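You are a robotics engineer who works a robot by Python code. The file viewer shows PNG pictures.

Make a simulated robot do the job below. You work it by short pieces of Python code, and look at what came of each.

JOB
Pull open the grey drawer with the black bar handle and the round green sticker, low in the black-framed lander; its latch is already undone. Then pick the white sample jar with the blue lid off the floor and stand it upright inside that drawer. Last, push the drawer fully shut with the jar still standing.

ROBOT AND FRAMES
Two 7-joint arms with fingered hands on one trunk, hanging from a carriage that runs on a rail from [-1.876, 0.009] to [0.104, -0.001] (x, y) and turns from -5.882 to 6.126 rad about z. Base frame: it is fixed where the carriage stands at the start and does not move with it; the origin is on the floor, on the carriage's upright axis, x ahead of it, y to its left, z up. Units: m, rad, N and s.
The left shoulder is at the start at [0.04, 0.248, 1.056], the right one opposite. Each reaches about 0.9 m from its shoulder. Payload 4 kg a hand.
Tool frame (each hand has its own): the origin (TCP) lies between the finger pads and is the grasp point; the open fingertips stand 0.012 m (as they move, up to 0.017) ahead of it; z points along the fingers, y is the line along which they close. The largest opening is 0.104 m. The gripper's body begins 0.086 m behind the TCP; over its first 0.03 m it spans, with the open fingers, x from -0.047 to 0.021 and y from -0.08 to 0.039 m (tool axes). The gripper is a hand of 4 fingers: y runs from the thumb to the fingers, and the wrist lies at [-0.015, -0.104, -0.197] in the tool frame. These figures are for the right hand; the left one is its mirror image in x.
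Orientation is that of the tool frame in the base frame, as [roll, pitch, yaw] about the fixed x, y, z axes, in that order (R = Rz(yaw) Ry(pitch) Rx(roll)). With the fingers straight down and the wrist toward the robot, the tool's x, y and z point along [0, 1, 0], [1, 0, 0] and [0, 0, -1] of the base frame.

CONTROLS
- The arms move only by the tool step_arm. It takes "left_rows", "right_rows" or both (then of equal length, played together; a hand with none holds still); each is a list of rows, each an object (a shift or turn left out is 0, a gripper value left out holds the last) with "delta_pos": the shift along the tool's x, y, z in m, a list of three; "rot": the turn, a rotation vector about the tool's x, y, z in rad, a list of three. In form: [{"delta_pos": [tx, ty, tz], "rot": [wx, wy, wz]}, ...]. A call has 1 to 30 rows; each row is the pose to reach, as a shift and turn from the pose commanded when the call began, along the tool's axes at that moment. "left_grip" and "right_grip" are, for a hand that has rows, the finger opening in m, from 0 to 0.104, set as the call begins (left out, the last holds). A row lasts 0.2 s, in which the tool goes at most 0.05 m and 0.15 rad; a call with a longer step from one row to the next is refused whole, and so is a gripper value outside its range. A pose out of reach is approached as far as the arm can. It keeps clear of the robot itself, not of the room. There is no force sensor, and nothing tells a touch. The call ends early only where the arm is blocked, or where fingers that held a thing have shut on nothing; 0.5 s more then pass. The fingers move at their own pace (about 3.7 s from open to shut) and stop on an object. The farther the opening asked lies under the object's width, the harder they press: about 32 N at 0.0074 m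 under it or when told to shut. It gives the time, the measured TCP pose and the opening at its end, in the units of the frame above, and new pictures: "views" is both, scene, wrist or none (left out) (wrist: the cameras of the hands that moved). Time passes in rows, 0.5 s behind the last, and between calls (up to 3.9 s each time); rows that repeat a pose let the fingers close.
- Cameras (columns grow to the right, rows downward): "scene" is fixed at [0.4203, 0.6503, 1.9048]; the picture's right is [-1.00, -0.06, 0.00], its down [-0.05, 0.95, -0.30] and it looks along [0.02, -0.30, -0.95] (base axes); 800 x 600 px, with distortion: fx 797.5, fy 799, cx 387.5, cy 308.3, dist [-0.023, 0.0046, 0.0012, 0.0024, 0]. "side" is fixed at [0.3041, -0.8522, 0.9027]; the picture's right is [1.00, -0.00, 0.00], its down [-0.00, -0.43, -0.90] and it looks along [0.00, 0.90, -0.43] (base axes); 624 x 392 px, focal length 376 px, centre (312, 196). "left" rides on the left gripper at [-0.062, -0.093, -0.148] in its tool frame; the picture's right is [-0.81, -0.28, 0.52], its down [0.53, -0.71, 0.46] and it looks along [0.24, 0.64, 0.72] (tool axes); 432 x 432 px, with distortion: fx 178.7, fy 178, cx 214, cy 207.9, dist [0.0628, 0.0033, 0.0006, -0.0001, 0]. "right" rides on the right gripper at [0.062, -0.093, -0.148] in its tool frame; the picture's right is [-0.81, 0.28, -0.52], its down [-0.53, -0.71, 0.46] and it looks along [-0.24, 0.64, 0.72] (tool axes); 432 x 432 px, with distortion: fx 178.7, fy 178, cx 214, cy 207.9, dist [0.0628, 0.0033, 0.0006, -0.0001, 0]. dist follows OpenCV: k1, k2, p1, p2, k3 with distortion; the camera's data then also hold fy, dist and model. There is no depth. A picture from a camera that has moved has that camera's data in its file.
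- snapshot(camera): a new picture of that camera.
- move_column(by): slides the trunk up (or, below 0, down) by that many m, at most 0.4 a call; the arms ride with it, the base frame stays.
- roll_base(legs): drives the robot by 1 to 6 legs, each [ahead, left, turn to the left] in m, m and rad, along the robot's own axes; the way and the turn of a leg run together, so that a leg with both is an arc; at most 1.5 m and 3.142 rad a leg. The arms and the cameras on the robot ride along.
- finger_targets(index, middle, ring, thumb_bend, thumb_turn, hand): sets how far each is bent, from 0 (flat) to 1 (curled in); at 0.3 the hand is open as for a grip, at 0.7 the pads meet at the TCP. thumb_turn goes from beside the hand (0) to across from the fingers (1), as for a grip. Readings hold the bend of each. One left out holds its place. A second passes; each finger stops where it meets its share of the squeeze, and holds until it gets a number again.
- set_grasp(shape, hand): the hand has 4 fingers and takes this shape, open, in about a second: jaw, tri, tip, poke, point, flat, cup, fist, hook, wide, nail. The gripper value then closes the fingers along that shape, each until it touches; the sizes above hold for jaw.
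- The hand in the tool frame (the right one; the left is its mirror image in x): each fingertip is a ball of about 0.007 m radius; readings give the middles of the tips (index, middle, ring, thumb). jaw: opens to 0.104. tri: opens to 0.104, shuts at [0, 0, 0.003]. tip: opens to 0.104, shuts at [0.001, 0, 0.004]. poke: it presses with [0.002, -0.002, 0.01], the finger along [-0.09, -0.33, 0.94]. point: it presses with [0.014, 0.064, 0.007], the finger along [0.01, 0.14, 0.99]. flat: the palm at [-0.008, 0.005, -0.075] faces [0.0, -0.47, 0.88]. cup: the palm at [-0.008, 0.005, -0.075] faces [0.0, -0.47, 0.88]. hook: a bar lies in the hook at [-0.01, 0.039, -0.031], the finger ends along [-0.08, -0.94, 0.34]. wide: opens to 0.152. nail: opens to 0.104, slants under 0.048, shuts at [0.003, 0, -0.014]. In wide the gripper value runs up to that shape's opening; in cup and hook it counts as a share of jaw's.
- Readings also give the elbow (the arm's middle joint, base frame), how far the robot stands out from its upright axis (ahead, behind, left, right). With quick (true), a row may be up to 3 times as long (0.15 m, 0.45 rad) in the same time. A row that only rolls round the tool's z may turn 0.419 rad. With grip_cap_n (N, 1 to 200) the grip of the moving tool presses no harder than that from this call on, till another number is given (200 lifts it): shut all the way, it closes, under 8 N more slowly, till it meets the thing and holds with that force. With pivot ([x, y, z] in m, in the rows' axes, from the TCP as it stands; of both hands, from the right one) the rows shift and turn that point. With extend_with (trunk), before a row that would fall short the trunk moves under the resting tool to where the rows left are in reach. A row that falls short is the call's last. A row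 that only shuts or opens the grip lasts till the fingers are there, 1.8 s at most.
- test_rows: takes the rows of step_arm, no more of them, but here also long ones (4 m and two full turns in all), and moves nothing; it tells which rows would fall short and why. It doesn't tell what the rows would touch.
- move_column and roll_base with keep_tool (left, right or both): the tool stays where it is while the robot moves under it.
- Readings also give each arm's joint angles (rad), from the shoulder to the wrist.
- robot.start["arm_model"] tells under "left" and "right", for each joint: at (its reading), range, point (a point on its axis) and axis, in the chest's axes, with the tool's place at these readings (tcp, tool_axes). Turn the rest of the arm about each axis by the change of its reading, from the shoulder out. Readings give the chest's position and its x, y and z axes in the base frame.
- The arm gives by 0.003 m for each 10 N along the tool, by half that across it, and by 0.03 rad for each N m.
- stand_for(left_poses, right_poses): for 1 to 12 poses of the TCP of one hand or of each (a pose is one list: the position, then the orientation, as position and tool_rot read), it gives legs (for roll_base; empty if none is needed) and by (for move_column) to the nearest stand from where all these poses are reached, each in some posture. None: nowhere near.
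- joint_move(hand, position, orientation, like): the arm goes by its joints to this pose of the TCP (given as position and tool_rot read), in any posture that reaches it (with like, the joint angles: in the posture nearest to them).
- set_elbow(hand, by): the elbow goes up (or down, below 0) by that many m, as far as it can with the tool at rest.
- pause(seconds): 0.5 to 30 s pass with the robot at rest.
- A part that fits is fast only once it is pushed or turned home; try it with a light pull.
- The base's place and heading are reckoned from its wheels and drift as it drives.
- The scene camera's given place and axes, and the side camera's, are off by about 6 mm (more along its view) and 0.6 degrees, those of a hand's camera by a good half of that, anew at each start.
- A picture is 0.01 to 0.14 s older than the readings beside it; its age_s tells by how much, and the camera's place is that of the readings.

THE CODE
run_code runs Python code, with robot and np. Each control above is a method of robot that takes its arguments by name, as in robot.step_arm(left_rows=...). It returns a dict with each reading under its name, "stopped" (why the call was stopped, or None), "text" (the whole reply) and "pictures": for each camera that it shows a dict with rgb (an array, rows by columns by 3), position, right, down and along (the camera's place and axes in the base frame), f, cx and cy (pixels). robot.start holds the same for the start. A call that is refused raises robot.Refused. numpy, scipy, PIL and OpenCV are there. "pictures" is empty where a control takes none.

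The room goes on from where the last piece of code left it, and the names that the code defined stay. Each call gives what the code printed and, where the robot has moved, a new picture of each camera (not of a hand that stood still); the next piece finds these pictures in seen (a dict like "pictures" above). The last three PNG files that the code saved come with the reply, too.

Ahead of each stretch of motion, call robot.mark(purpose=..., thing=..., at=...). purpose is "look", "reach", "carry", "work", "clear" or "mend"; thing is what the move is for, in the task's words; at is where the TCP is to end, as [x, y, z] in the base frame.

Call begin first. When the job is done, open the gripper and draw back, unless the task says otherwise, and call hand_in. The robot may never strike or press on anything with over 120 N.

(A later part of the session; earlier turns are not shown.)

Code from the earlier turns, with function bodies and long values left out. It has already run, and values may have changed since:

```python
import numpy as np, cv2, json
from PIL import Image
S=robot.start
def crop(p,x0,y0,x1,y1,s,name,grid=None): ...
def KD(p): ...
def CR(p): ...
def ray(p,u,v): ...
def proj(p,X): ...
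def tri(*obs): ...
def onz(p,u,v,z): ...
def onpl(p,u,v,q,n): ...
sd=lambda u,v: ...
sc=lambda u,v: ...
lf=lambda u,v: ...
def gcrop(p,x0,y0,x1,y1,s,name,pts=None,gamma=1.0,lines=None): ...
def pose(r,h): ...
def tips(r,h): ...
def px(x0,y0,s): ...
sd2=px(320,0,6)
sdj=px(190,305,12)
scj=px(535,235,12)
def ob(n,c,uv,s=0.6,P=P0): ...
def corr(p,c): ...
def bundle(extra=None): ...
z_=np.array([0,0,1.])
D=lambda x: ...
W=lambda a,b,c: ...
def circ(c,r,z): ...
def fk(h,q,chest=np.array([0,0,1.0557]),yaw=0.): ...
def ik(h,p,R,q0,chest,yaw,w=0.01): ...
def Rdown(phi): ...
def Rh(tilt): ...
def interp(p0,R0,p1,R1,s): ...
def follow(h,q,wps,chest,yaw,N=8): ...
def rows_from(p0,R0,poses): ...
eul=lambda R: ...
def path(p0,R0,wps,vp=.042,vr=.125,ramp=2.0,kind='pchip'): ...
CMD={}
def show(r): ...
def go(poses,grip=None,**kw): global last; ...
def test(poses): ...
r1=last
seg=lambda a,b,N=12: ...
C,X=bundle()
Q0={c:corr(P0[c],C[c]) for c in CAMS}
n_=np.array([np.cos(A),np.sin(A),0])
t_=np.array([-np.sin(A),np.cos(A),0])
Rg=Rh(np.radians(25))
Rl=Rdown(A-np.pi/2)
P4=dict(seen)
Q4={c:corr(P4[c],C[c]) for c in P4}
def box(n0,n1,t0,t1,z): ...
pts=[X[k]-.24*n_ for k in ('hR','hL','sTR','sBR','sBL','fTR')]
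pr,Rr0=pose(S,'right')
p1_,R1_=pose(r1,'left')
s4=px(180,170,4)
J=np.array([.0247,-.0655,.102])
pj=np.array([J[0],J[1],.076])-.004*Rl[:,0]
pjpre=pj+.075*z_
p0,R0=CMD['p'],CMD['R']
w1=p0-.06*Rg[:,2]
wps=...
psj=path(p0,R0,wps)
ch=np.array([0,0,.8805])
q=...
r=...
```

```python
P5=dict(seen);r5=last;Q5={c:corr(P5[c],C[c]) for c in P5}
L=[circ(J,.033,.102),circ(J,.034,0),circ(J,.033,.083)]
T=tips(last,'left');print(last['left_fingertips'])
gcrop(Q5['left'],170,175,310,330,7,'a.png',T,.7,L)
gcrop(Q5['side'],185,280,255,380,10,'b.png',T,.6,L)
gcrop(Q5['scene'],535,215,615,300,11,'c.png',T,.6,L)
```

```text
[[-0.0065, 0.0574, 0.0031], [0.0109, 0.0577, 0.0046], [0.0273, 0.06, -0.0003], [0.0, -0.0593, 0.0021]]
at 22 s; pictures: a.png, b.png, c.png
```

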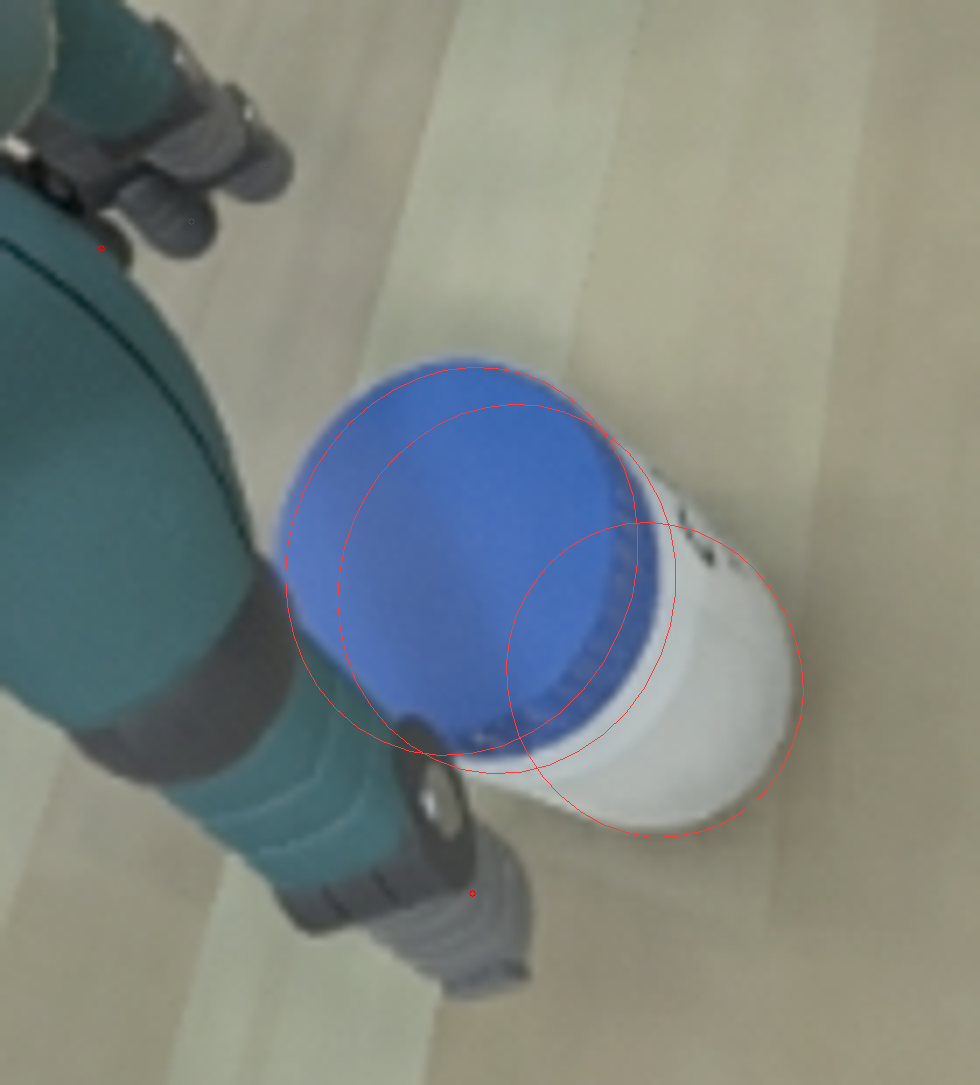

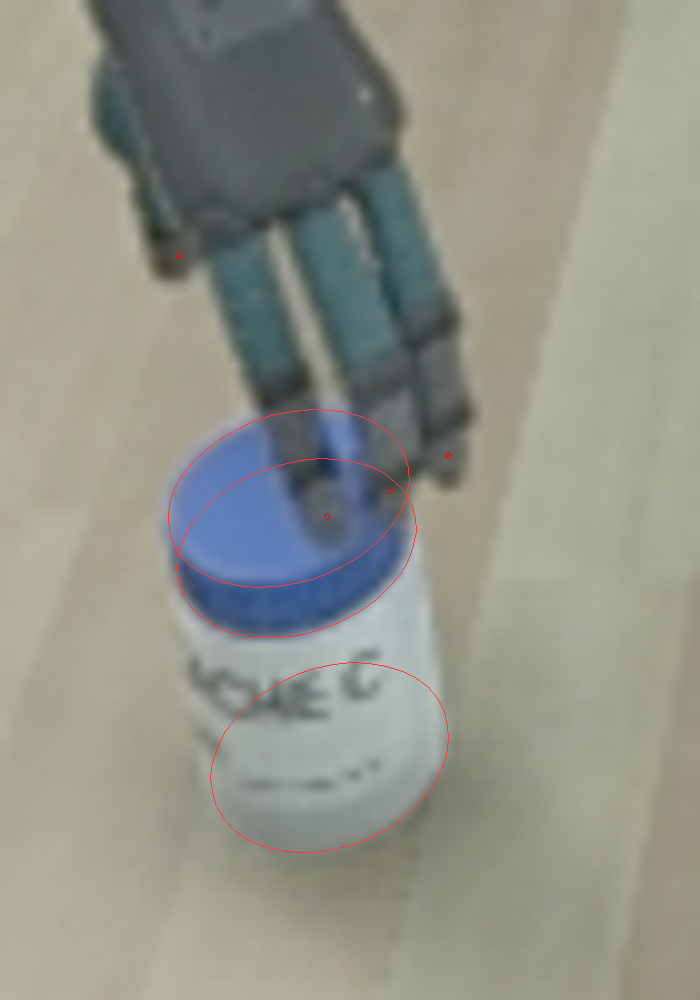

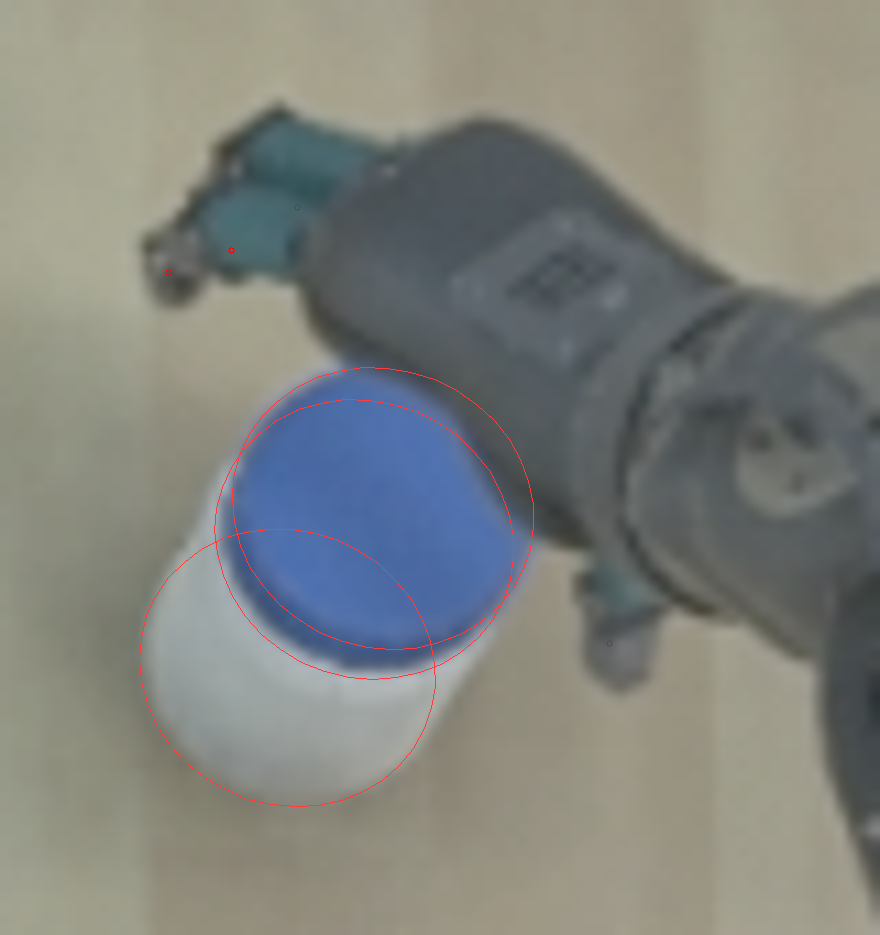

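```python
uv=px(170,175,7)(447,548)
Jt,res=tri((Q5['left'],*uv),(Q5['left'],*uv),(Q0['side'],*sdj(285,292)),(Q0['scene'],*scj(420,308)));print(Jt,res)
assert np.linalg.norm(Jt-J)<.006
J=Jt
off=pose(last,'left')[0]-CMD['p']
pj=np.array([J[0],J[1],.072])-.0035*Rl[:,0]-.001*Rl[:,1]-off
robot.mark(purpose='reach',thing='white sample jar with the blue lid',at=pj.tolist())
r=go(path(CMD['p'],CMD['R'],[(pj,Rl)],vp=.022),views='wrist')
r6=r
if not r['stopped']:
    r=go([(pj,Rl)],grip=0.0,grip_cap_n=20)
    print(r['left_fingertips'],r['left_bend'])
```

```text
[ 0.0244 -0.0654  0.103 ] [0.0004 0.0004 0.0002 0.0008]
t 23.8 stopped None 
 pos [ 0.0198 -0.0676  0.0726] D [-0.7649  0.0759  0.0726] err D [ 0.0002  0.0003 -0.0008] rot err [-0.0006 -0.002   0.0009] w 0.0984
 q [-0.173, 0.023, -1.421, 0.719, -1.47, -0.428, 1.763] elbow D [-0.6117  0.3296  0.557 ] chest [-0.001, -0.0004, 0.8803] right [0.6352, -0.0252, 0.6404]
t 25.9 stopped None 
 pos [ 0.0195 -0.0672  0.0735] D [-0.7649  0.0764  0.0735] err D [0.0002 0.0008 0.0001] rot err [ 0.0006 -0.002   0.0009] w 0.0585
 q [-0.175, 0.024, -1.419, 0.724, -1.463, -0.426, 1.752] elbow D [-0.6155  0.3296  0.5609] chest [-0.0009, -0.0003, 0.8804] right [0.6352, -0.0251, 0.6405]
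[[-0.0062, 0.0402, 0.0038], [0.0113, 0.0402, 0.004], [0.0266, 0.0337, -0.0003], [0.0006, -0.0347, 0.0024]] [0.45, 0.44, 0.49, 0.5, 1.0]
at 26 s; pictures: scene, left, side
```

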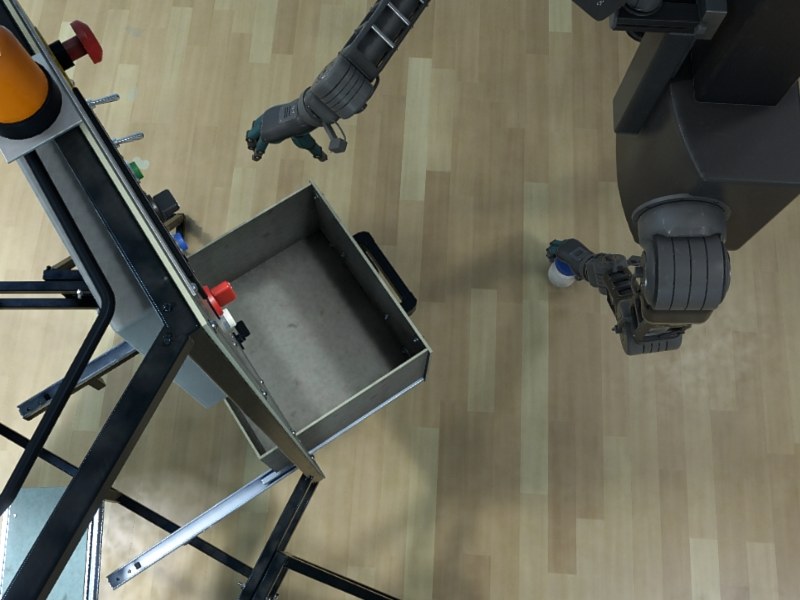

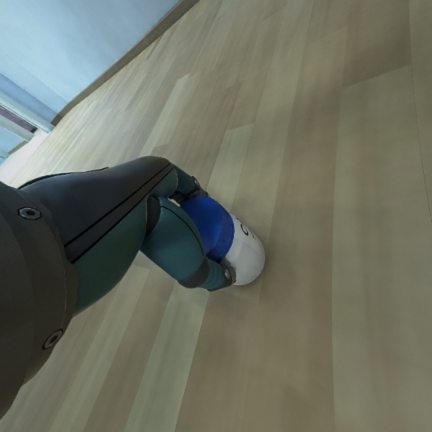

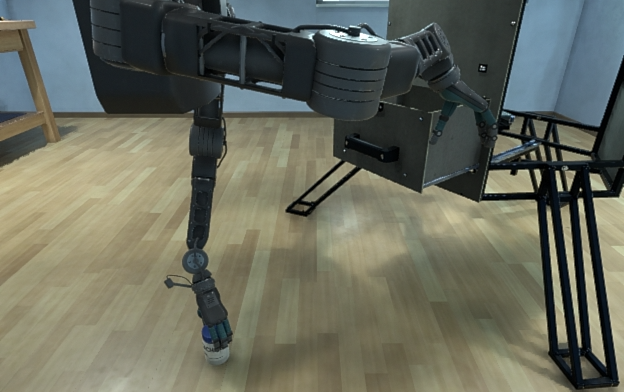

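```python
P7=dict(seen);r7=last;Q7={c:corr(P7[c],C[c]) for c in P7}
L=[circ(J,.032,.103),circ(J,.033,0),circ(J,.032,.084)]
gcrop(Q7['left'],150,170,290,310,7,'a.png',None,.7,L)
carry=[(W(-.56,.10,.50),Rl),(W(-.40,.11,.71),Rl),(W(-.31,.09,.805),Rl),(W(-.16,.035,.805),Rl),(W(-.11,.02,.73),Rl)]
for dz in (.2,.24,.28):
    print('dz',dz)
    ps=path(CMD['p']+dz*z_,Rl,carry)
    allp=ps+[(W(-.11,.02,.56),Rl)]
    print(len(ps));test([(p-dz*z_,R) for p,R in allp])
    q=np.array(last['left_joint angles']);ch=np.array([0,0,.8805+dz])
    for i,(p,R) in enumerate(allp):
        q,e=ik('left',p,R,q,ch,0)
        if i%3==0 or i==len(allp)-1: print(D(p),np.round(q,2),round(e,4),D(fk('left',q,ch)[2][3]))
```

```text
dz 0.2
25
left hand would fall short: row 15, 16 (row 15: joint 4 at its end (1 is at the shoulder); short by 0.021 m and 0.0 rad; another posture of the arm reaches the last pose; with extend_with the robot looks for a place from which the rows are in reach)
[-0.7578  0.0767  0.2808] [-0.19  0.07 -1.38  0.82 -1.39 -0.42  1.64] 0.0004 [-0.6077  0.345   0.7595]
[-0.6788  0.0874  0.3638] [-0.1   0.46 -1.45  1.46 -0.75 -0.54  1.09] 0.0004 [-0.5119  0.4257  0.7771]
[-0.5958  0.0968  0.4575] [ 0.06  0.76 -1.5   1.91 -0.42 -0.65  0.89] 0.0002 [-0.424   0.4675  0.8252]
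[-0.5171  0.1037  0.5551] [ 0.25  1.04 -1.49  2.24 -0.12 -0.7   0.76] 0.0002 [-0.3605  0.4976  0.8961]
[-0.443   0.109   0.6563] [ 0.49  1.31 -1.43  2.47  0.32 -0.68  0.57] 0.0003 [-0.3295  0.5264  0.9833]
[-0.3672  0.1059  0.756 ] [ 0.75  1.49 -1.25  2.49  1.04 -0.69  0.17] 0.0086 [-0.3299  0.5458  1.0466]
[-0.2665  0.0756  0.805 ] [ 0.91  1.41 -1.12  2.26  1.43 -0.83 -0.12] 0.0002 [-0.3121  0.5255  1.0415]
[-0.1496  0.0317  0.8015] [ 0.99  1.15 -1.09  1.8   1.58 -0.96 -0.4 ] 0.0002 [-0.2757  0.4596  1.0063]
[-0.11  0.02  0.73] [ 0.93  1.02 -1.12  1.56  1.59 -0.89 -0.58] 0.0 [-0.2706  0.4267  0.9759]
[-0.11  0.02  0.56] [ 0.73  0.79 -1.14  1.18  1.65 -0.69 -0.91] 0.0006 [-0.2916  0.3784  0.9046]
dz 0.24
25
every row is in reach
[-0.7571  0.0767  0.3195] [-0.19  0.07 -1.39  0.81 -1.39 -0.42  1.65] 0.0004 [-0.6076  0.3436  0.7994]
[-0.6713  0.0882  0.3902] [-0.1   0.44 -1.44  1.41 -0.78 -0.5   1.13] 0.0004 [-0.5124  0.4204  0.8152]
[-0.5838  0.0979  0.4745] [ 0.08  0.75 -1.51  1.82 -0.44 -0.59  0.94] 0.0002 [-0.4218  0.4604  0.8623]
[-0.5056  0.1046  0.5676] [ 0.28  1.02 -1.53  2.15 -0.14 -0.63  0.8 ] 0.0002 [-0.3575  0.4899  0.932 ]
[-0.4346  0.1093  0.6666] [ 0.53  1.28 -1.51  2.38  0.27 -0.62  0.6 ] 0.0003 [-0.3262  0.5186  1.015 ]
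[-0.3617  0.1046  0.7639] [ 0.79  1.46 -1.39  2.46  0.9  -0.64  0.23] 0.0004 [-0.3267  0.5411  1.0786]
[-0.2608  0.0735  0.805 ] [ 0.94  1.38 -1.27  2.2   1.37 -0.75 -0.13] 0.0002 [-0.3071  0.518   1.074 ]
[-0.1477  0.0311  0.8002] [ 1.02  1.14 -1.22  1.76  1.58 -0.86 -0.44] 0.0002 [-0.2742  0.4555  1.0442]
[-0.11  0.02  0.73] [ 0.95  1.   -1.24  1.5   1.63 -0.79 -0.64] 0.0 [-0.2692  0.4194  1.0123]
[-0.11  0.02  0.56] [ 0.73  0.71 -1.19  1.03  1.75 -0.64 -1.04] 0.0009 [-0.2962  0.357   0.9318]
dz 0.28
24
every row is in reach
[-0.756   0.0769  0.3582] [-0.18  0.07 -1.39  0.8  -1.4  -0.42  1.66] 0.0003 [-0.6073  0.3423  0.8393]
[-0.6599  0.0895  0.4175] [-0.08  0.43 -1.44  1.35 -0.81 -0.46  1.17] 0.0004 [-0.5102  0.4156  0.8539]
[-0.5643  0.0997  0.4959] [ 0.12  0.74 -1.52  1.75 -0.45 -0.53  0.99] 0.0002 [-0.4143  0.4538  0.9028]
[-0.4858  0.1062  0.5916] [ 0.35  1.02 -1.58  2.08 -0.14 -0.56  0.84] 0.0002 [-0.3486  0.4836  0.9761]
[-0.4141  0.1099  0.6928] [ 0.63  1.27 -1.6   2.31  0.3  -0.55  0.59] 0.0003 [-0.3195  0.5132  1.0599]
[-0.3394  0.0984  0.7907] [ 0.91  1.43 -1.5   2.37  0.96 -0.6   0.17] 0.0004 [-0.3188  0.532   1.1149]
[-0.2257  0.0598  0.805 ] [ 1.03  1.28 -1.42  2.02  1.41 -0.68 -0.24] 0.0003 [-0.2915  0.4931  1.1017]
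[-0.1255  0.0242  0.7681] [ 1.03  1.04 -1.37  1.56  1.66 -0.72 -0.59] 0.0002 [-0.267   0.4281  1.0679]
[-0.11  0.02  0.56] [ 0.73  0.61 -1.22  0.84  1.89 -0.61 -1.23] 0.0014 [-0.3043  0.3284  0.9573]
at 26 s; pictures: scene, side, a.png
```

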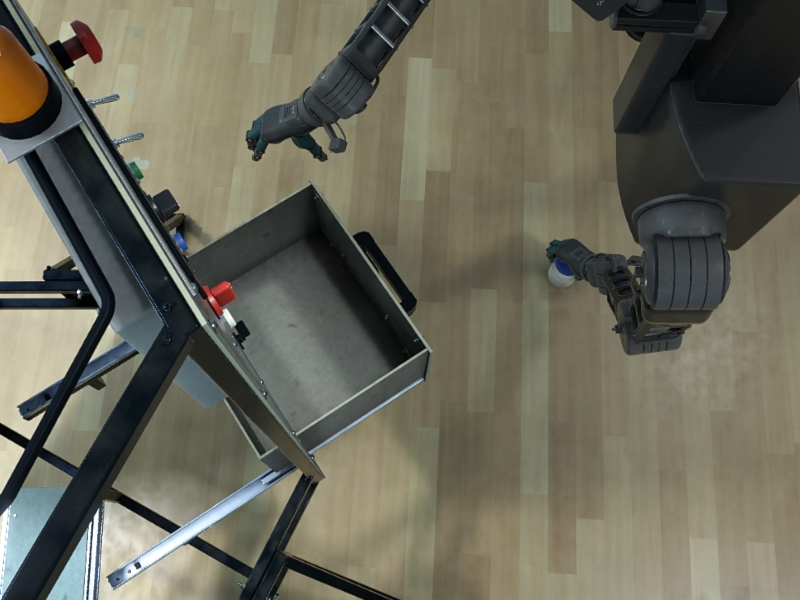

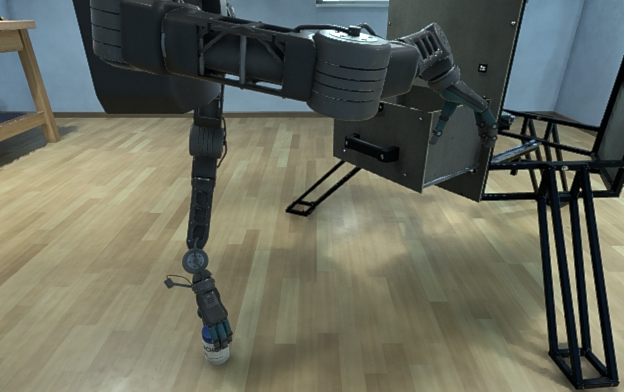

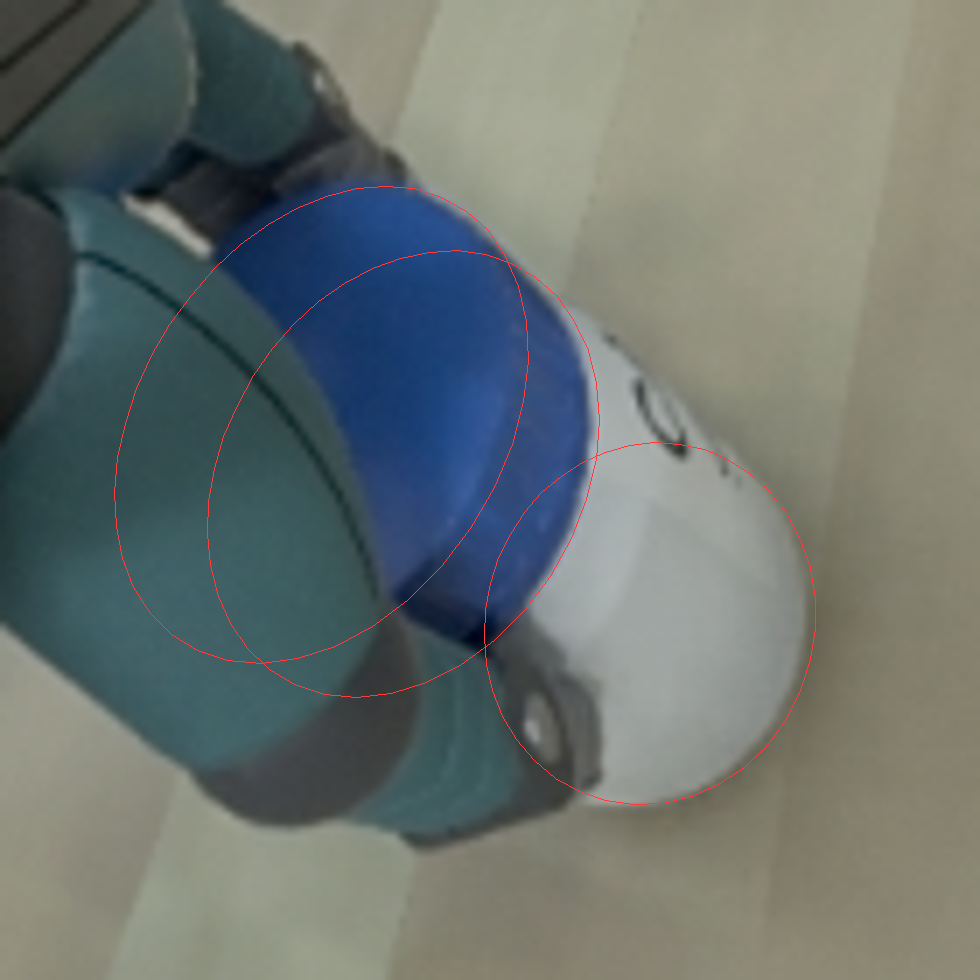

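```python
l4=px(100,40,3)
for nm,a,b in [('white',s4(205,588),l4(101,198)),('red',s4(205,478),l4(57,138)),('blue',(185,240),l4(170,128))]:
    x,e=tri((Q4['scene'],*a),(Q4['left'],*b));print(nm,D(x),e)
robot.mark(purpose='carry',thing='white sample jar with the blue lid, into the grey drawer',at=W(-.115,.02,.568).tolist())
pb=pose(last,'left')[0]
r=robot.move_column(by=.25);last=r
CMD['p']=CMD['p']+.25*z_;show(r);print(r['left_fingertips'])
```

```text
white [-0.012   0.1041  1.0835] [0.0006 0.0006]
red [-0.0264  0.1102  1.164 ] [0.0001 0.0001]
blue [-0.0142  0.0005  1.0843] [0.0004 0.0004]
t 29.5 stopped None 
 pos [ 0.0193 -0.0666  0.3238] D [-0.7647  0.077   0.3238] err D [0.0004 0.0014 0.0004] rot err [-0.0006 -0.002   0.0009] w 0.0572
 q [-0.166, 0.024, -1.438, 0.721, -1.45, -0.433, 1.761] elbow D [-0.6104  0.329   0.8102] chest [0.0003, -0.0004, 1.1309] right [0.6366, -0.0266, 0.8905]
[[-0.0062, 0.0402, 0.0038], [0.0113, 0.0402, 0.004], [0.0266, 0.0337, -0.0003], [0.0006, -0.0347, 0.0024]]
at 29 s; pictures: scene, right, left, side
```

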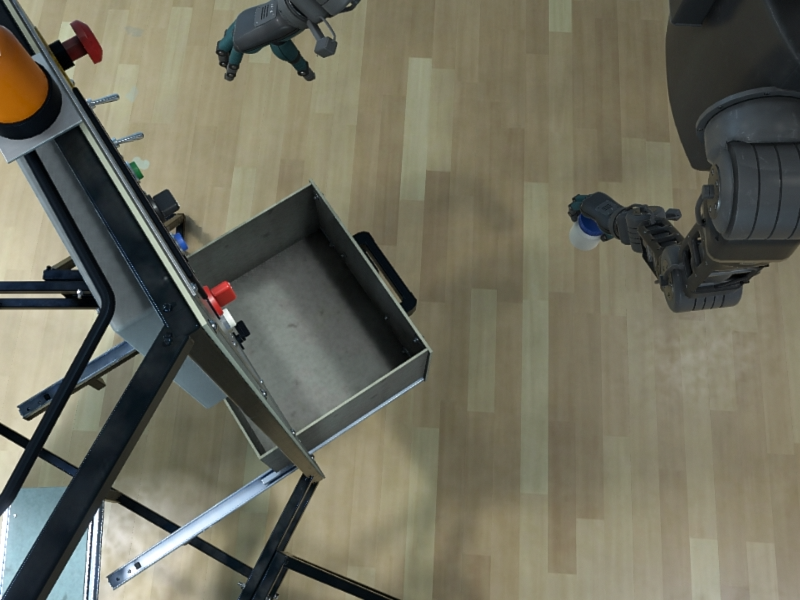

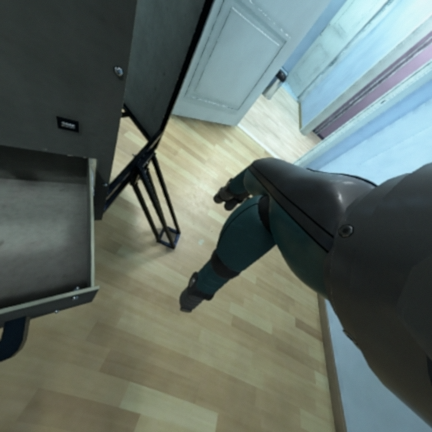

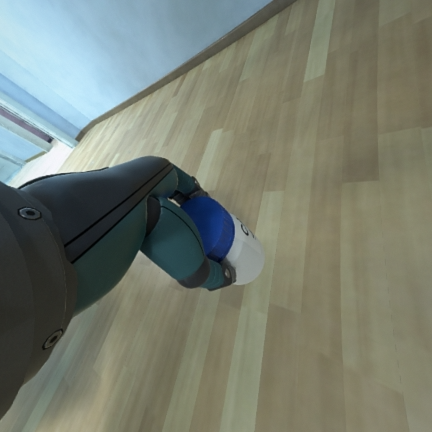

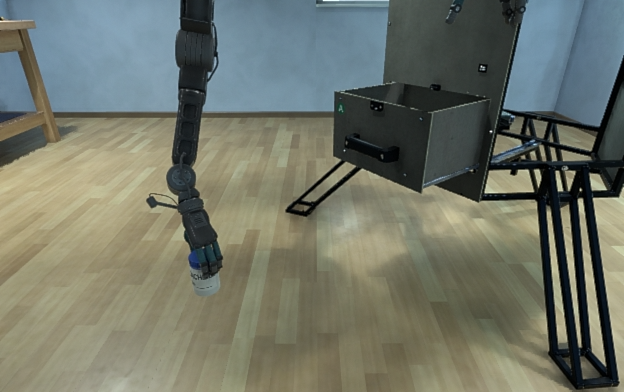

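```python
P8=dict(seen);r8=last;Q8={c:corr(P8[c],C[c]) for c in P8}
def enh(p,x0,y0,x1,y1,s,name,pts=None,g=8):
    a=p['rgb'].astype(float).mean(2);b=cv2.GaussianBlur(a,(0,0),.7)/(cv2.GaussianBlur(a,(0,0),6)+2)
    q=dict(p);q['rgb']=np.repeat(np.clip(150+(b-1)*128*g,0,255)[...,None],3,2).astype(np.uint8)
    gcrop(q,x0,y0,x1,y1,s,name,pts)
st=[onz(Q8['scene'],*s4(*uv),.495) for uv in [(450,622),(567,570),(465,853),(455,975)]]
enh(Q8['right'],0,140,110,320,7,'a.png',st,5)
enh(Q8['scene'],180,170,450,490,4,'b.png',st)
gcrop(Q8['right'],0,140,110,320,7,'c.png',None,.5,[seg(W(.064,-.17,z),W(.064,.05,z)) for z in (.495,)]+[seg(W(.064,-.17,.495),W(-.237,-.17,.495))])
```

```text
at 29 s; pictures: a.png, b.png, c.png
```

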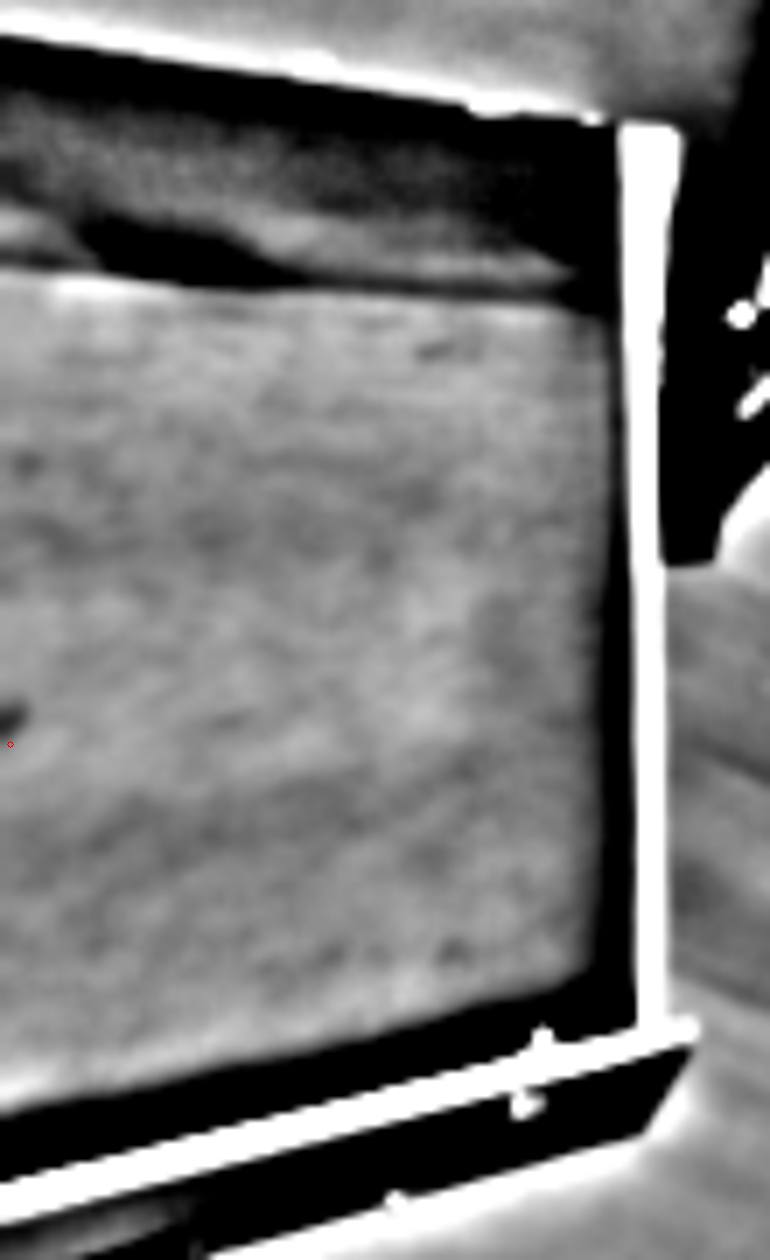

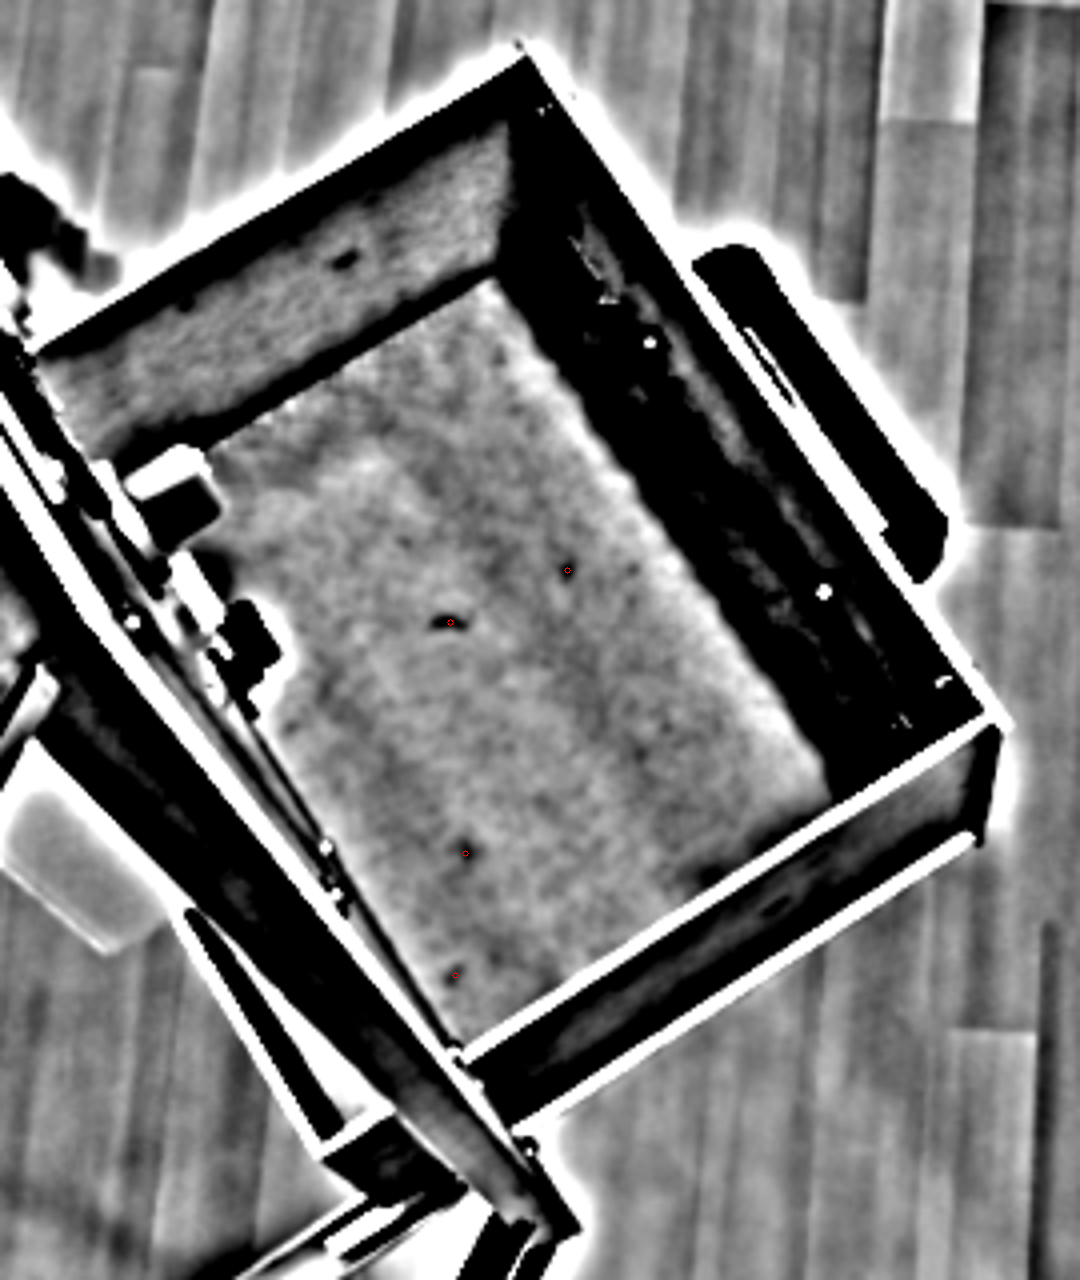

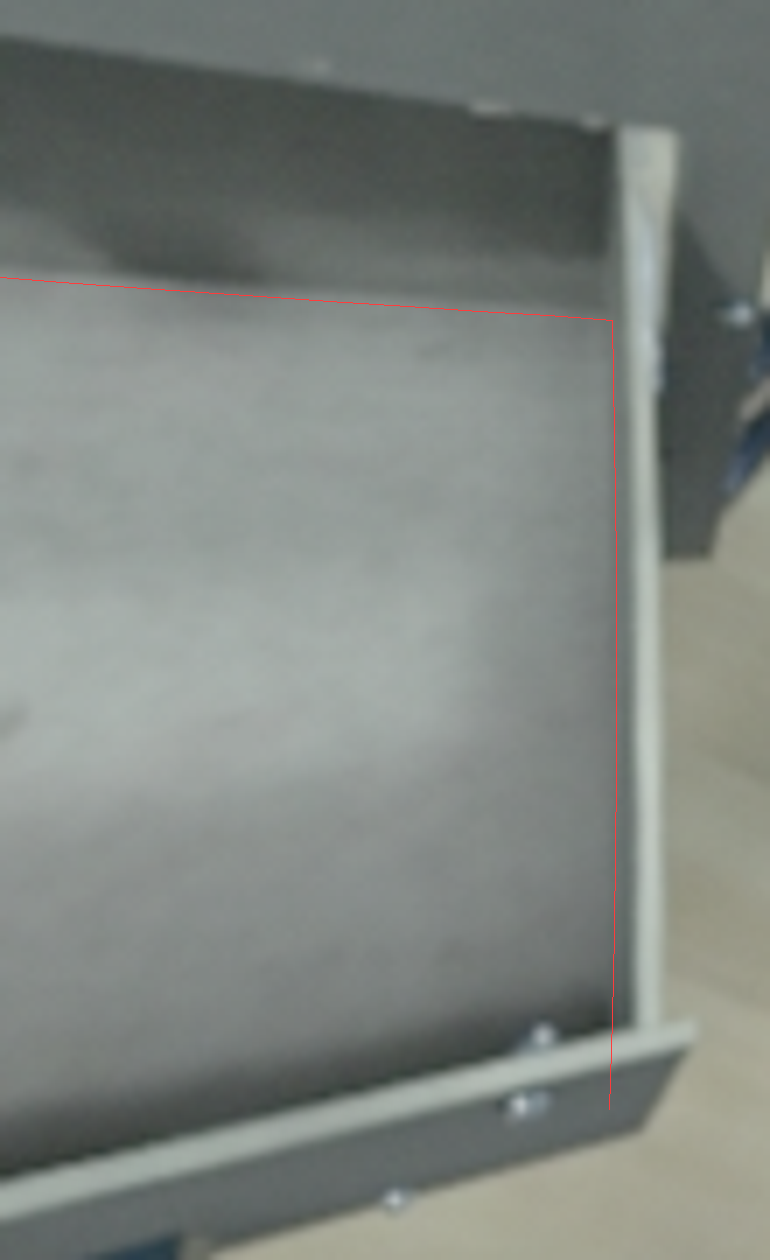

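```python
carry=[(W(-.56,.085,.51),Rl),(W(-.40,.085,.71),Rl),(W(-.31,.07,.80),Rl),(W(-.175,.03,.80),Rl),(W(-.12,.015,.735),Rl),(W(-.115,.015,.635),Rl)]
ps=path(CMD['p'],Rl,carry,vp=.04,ramp=3)
print(len(ps));print(np.array([D(p) for p,R in ps])[12:])
if test(ps+[(W(-.115,.015,.56),Rl)]):
    r=go(ps);print(r['left_fingertips'])
```

```text
28
[[-0.4476  0.085   0.6523]
 [-0.4228  0.085   0.6836]
 [-0.3967  0.085   0.7138]
 [-0.3728  0.0828  0.7457]
 [-0.3486  0.0784  0.7771]
 [-0.3169  0.0714  0.7992]
 [-0.2781  0.062   0.8   ]
 [-0.2399  0.0503  0.8   ]
 [-0.2019  0.0382  0.8   ]
 [-0.1641  0.0269  0.7971]
 [-0.1358  0.0189  0.7707]
 [-0.12    0.015   0.7347]
 [-0.1167  0.015   0.6949]
 [-0.1153  0.015   0.6616]
 [-0.115   0.015   0.6417]
 [-0.115   0.015   0.635 ]]
every row is in reach
t 35.5 stopped None 
 pos [0.5764 0.2746 0.6343] D [-0.1144  0.0148  0.6343] err D [ 0.0006 -0.0002 -0.0007] rot err [-0.0006 -0.003   0.0009] w 0.0571
 q [0.827, 0.841, -1.26, 1.255, 1.689, -0.66, -0.834] elbow D [-0.2827  0.3868  0.9746] chest [0.0, -0.0003, 1.1313] right [0.6359, -0.0267, 0.8902]
[[-0.0055, 0.0391, 0.0045], [0.0113, 0.0402, 0.004], [0.0266, 0.0337, -0.0003], [0.0006, -0.0347, 0.0024]]
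at 36 s; pictures: scene, left, side
```

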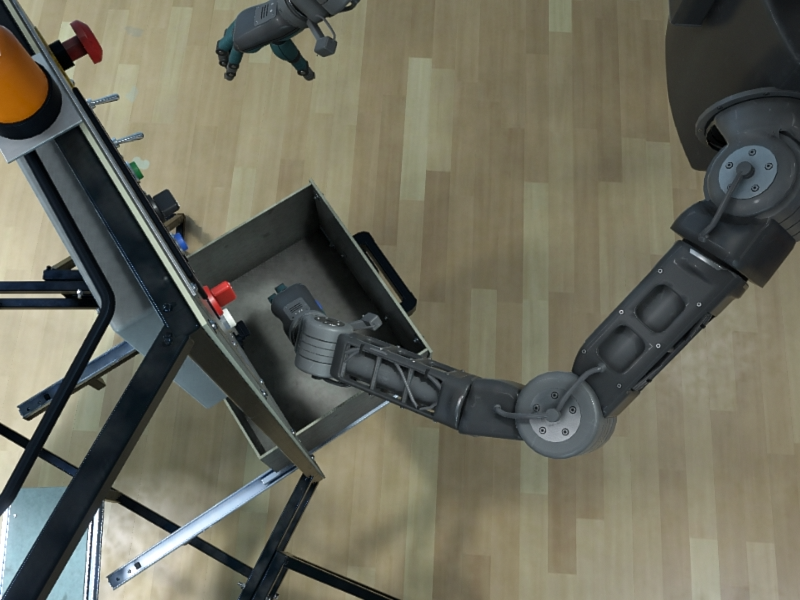

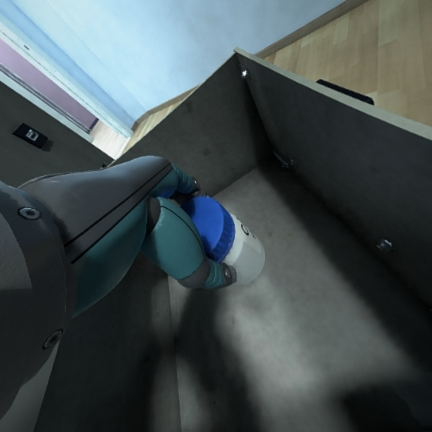

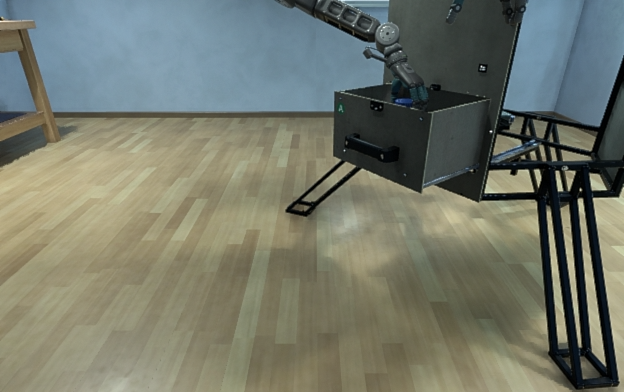

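```python
P9=dict(seen);r9=last;Q9={c:corr(P9[c],C[c]) for c in P9}
Lf=lambda z:[seg(W(.064,-.17,z),W(.064,.17,z)),seg(W(.064,-.17,z),W(-.238,-.17,z)),seg(W(-.238,-.17,z),W(-.238,.17,z))]
gcrop(Q9['left'],140,30,432,432,3,'a.png',None,.5)
gcrop(Q9['left'],140,30,432,432,3,'b.png',st,.5,Lf(.497)+Lf(.682)[1:])
a=np.hstack([P7['left']['rgb'][180:300,170:280],P9['left']['rgb'][180:300,170:280]])
Image.fromarray((255*(a/255)**.6).astype(np.uint8)).resize((1320,720),Image.BICUBIC).save('c.png')
```

```text
at 36 s; pictures: a.png, b.png, c.png
```

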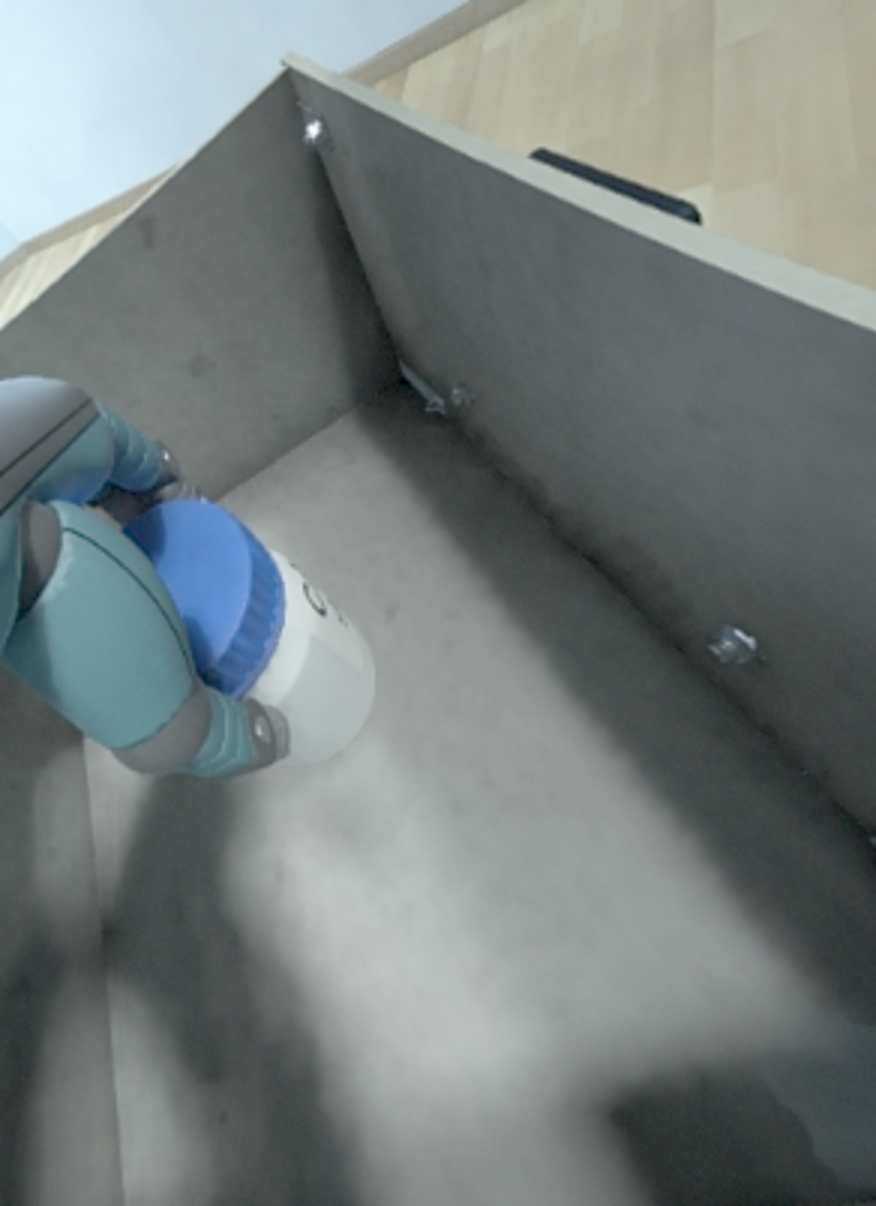

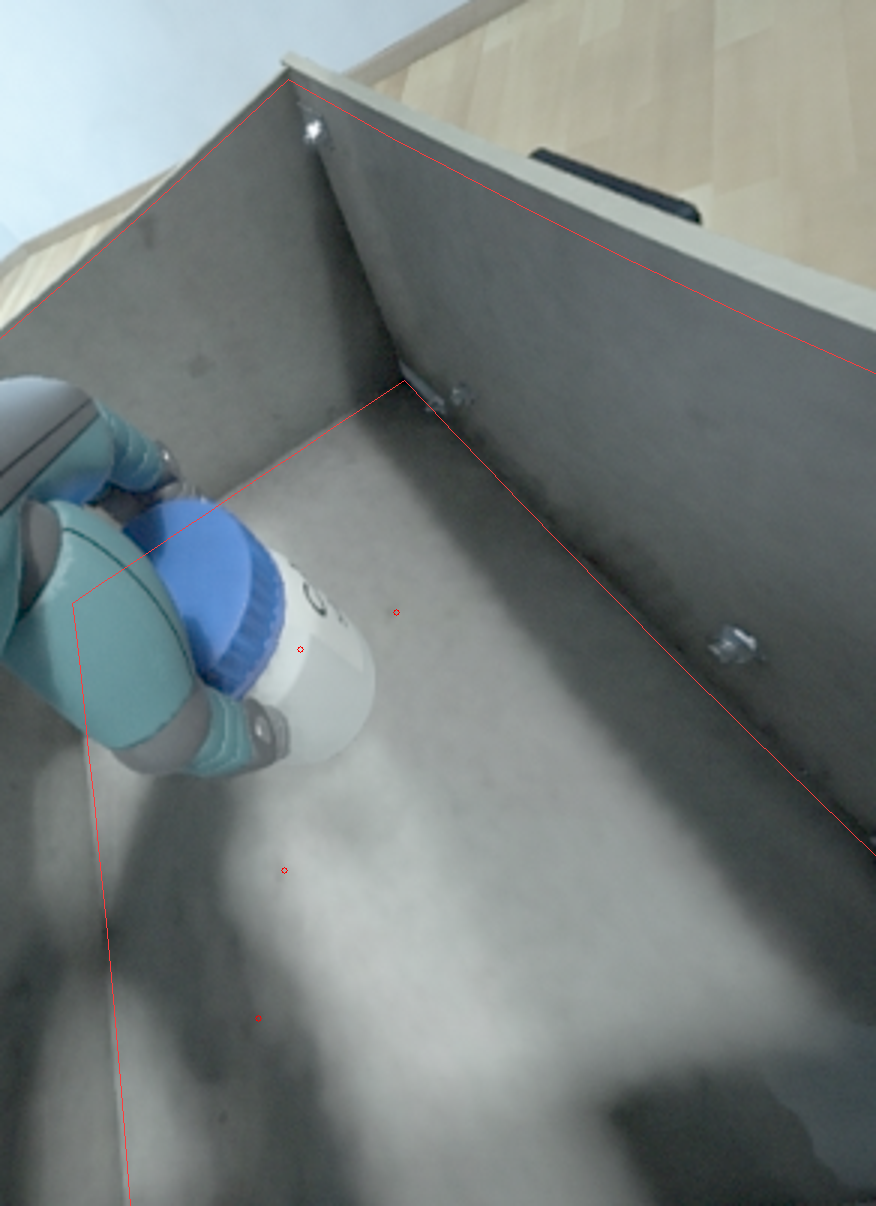

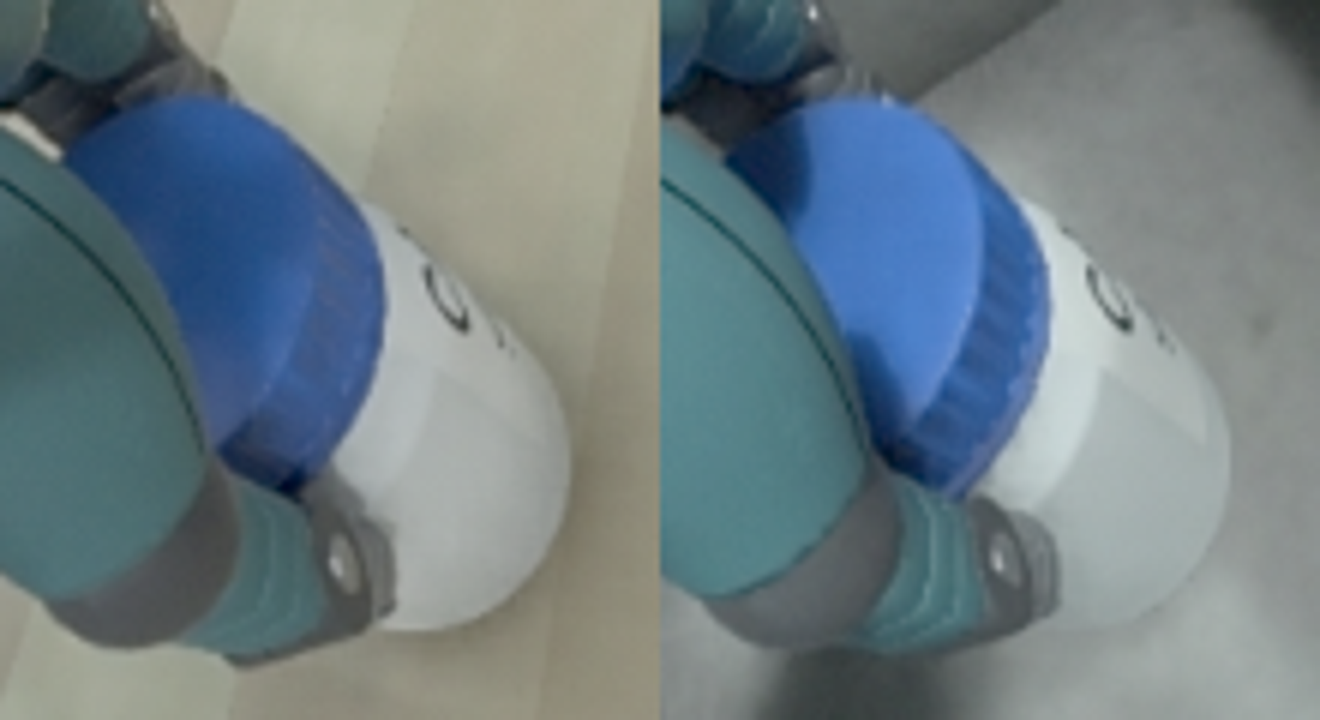

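```python
l9=px(140,30,3)
x,e=tri((Q9['left'],*l9(391,612)),(Q8['scene'],*s4(567,570)));print(D(x),e)
print([D(onpl(Q9['left'],*l9(*uv),W(.064,0,0),n_))[2] for uv in [(84,760),(122,1180)]],[D(onpl(Q9['left'],*l9(*uv),W(0,-.169,0),t_))[2] for uv in [(225,492),(340,418)]])
pp=W(-.115,.015,.5715)
N=7;s=(1-np.cos(np.pi*np.arange(1,N+1)/N))/2;p0=CMD['p']
r=go([(p0+(pp-p0)*x,Rl) for x in s]);print(r['left_fingertips'])
```

```text
[-0.153  -0.0233  0.5061] [0.0002 0.0002]
[np.float64(0.5020649720483336), np.float64(0.5008661068610505)] [np.float64(0.5050023714809679), np.float64(0.5018995926199353)]
t 37.3 stopped None 
 pos [0.5772 0.2745 0.5733] D [-0.1138  0.0143  0.5733] err D [ 0.0012 -0.0007  0.0018] rot err [-0.0006 -0.003   0.0009] w 0.057
 q [0.745, 0.71, -1.208, 1.044, 1.754, -0.63, -1.023] elbow D [-0.2936  0.3523  0.9402] chest [0.0004, -0.0, 1.1314] right [0.6363, -0.0263, 0.8903]
[[-0.0055, 0.0391, 0.0045], [0.0113, 0.0402, 0.004], [0.0266, 0.0337, -0.0003], [-0.0011, -0.0351, 0.0028]]
at 37 s; pictures: scene, left, side
```

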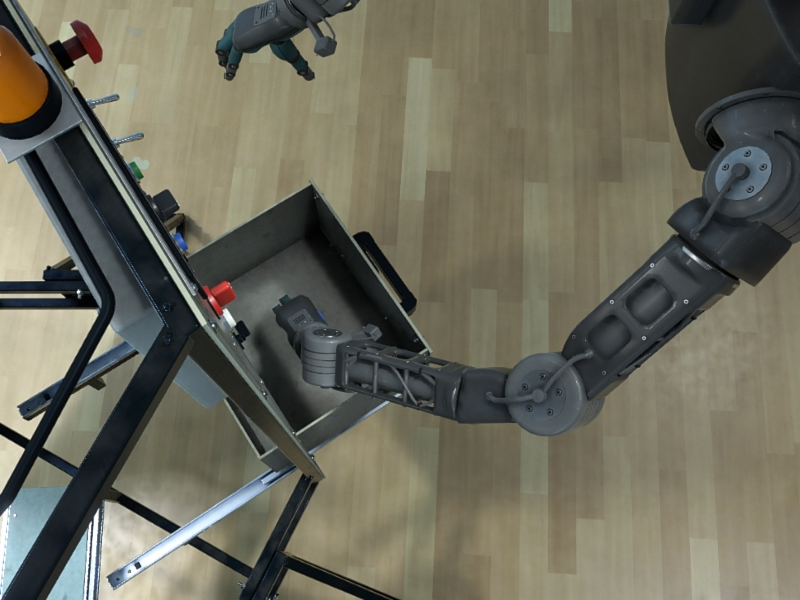

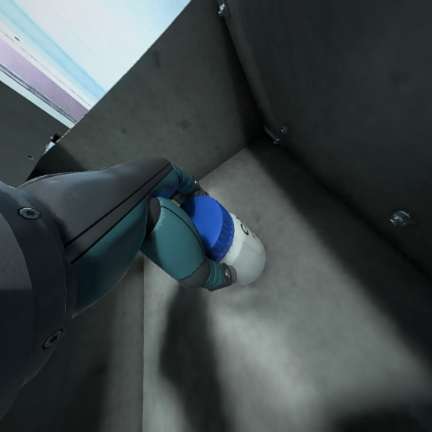

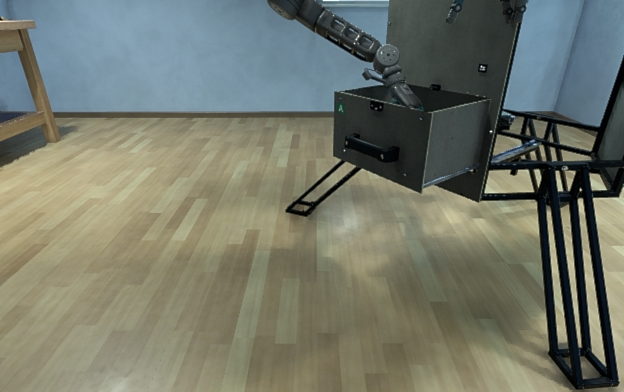

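```python
P10=dict(seen)
up=W(-.125,.018,.715)
robot.mark(purpose='clear',thing='white sample jar with the blue lid',at=up.tolist())
r=go([(CMD['p']+.0015*z_,Rl)],grip=.094)
if not r['stopped'] and r['left_gripper_width']>.082:
    r=go(path(CMD['p'],Rl,[(CMD['p']+.06*z_,Rl),(up,Rl)],vp=.032))
```

```text
t 37.9 stopped None 
 pos [0.5771 0.2747 0.5716] D [-0.1137  0.0145  0.5716] err D [ 0.0013 -0.0005 -0.0014] rot err [ 0.0006 -0.002   0.0009] w 0.0642
 q [0.744, 0.71, -1.208, 1.04, 1.756, -0.632, -1.028] elbow D [-0.2944  0.3539  0.9439] chest [0.0003, -0.0002, 1.1311] right [0.6362, -0.0267, 0.8901]
at 38 s; pictures: scene, left, side
```

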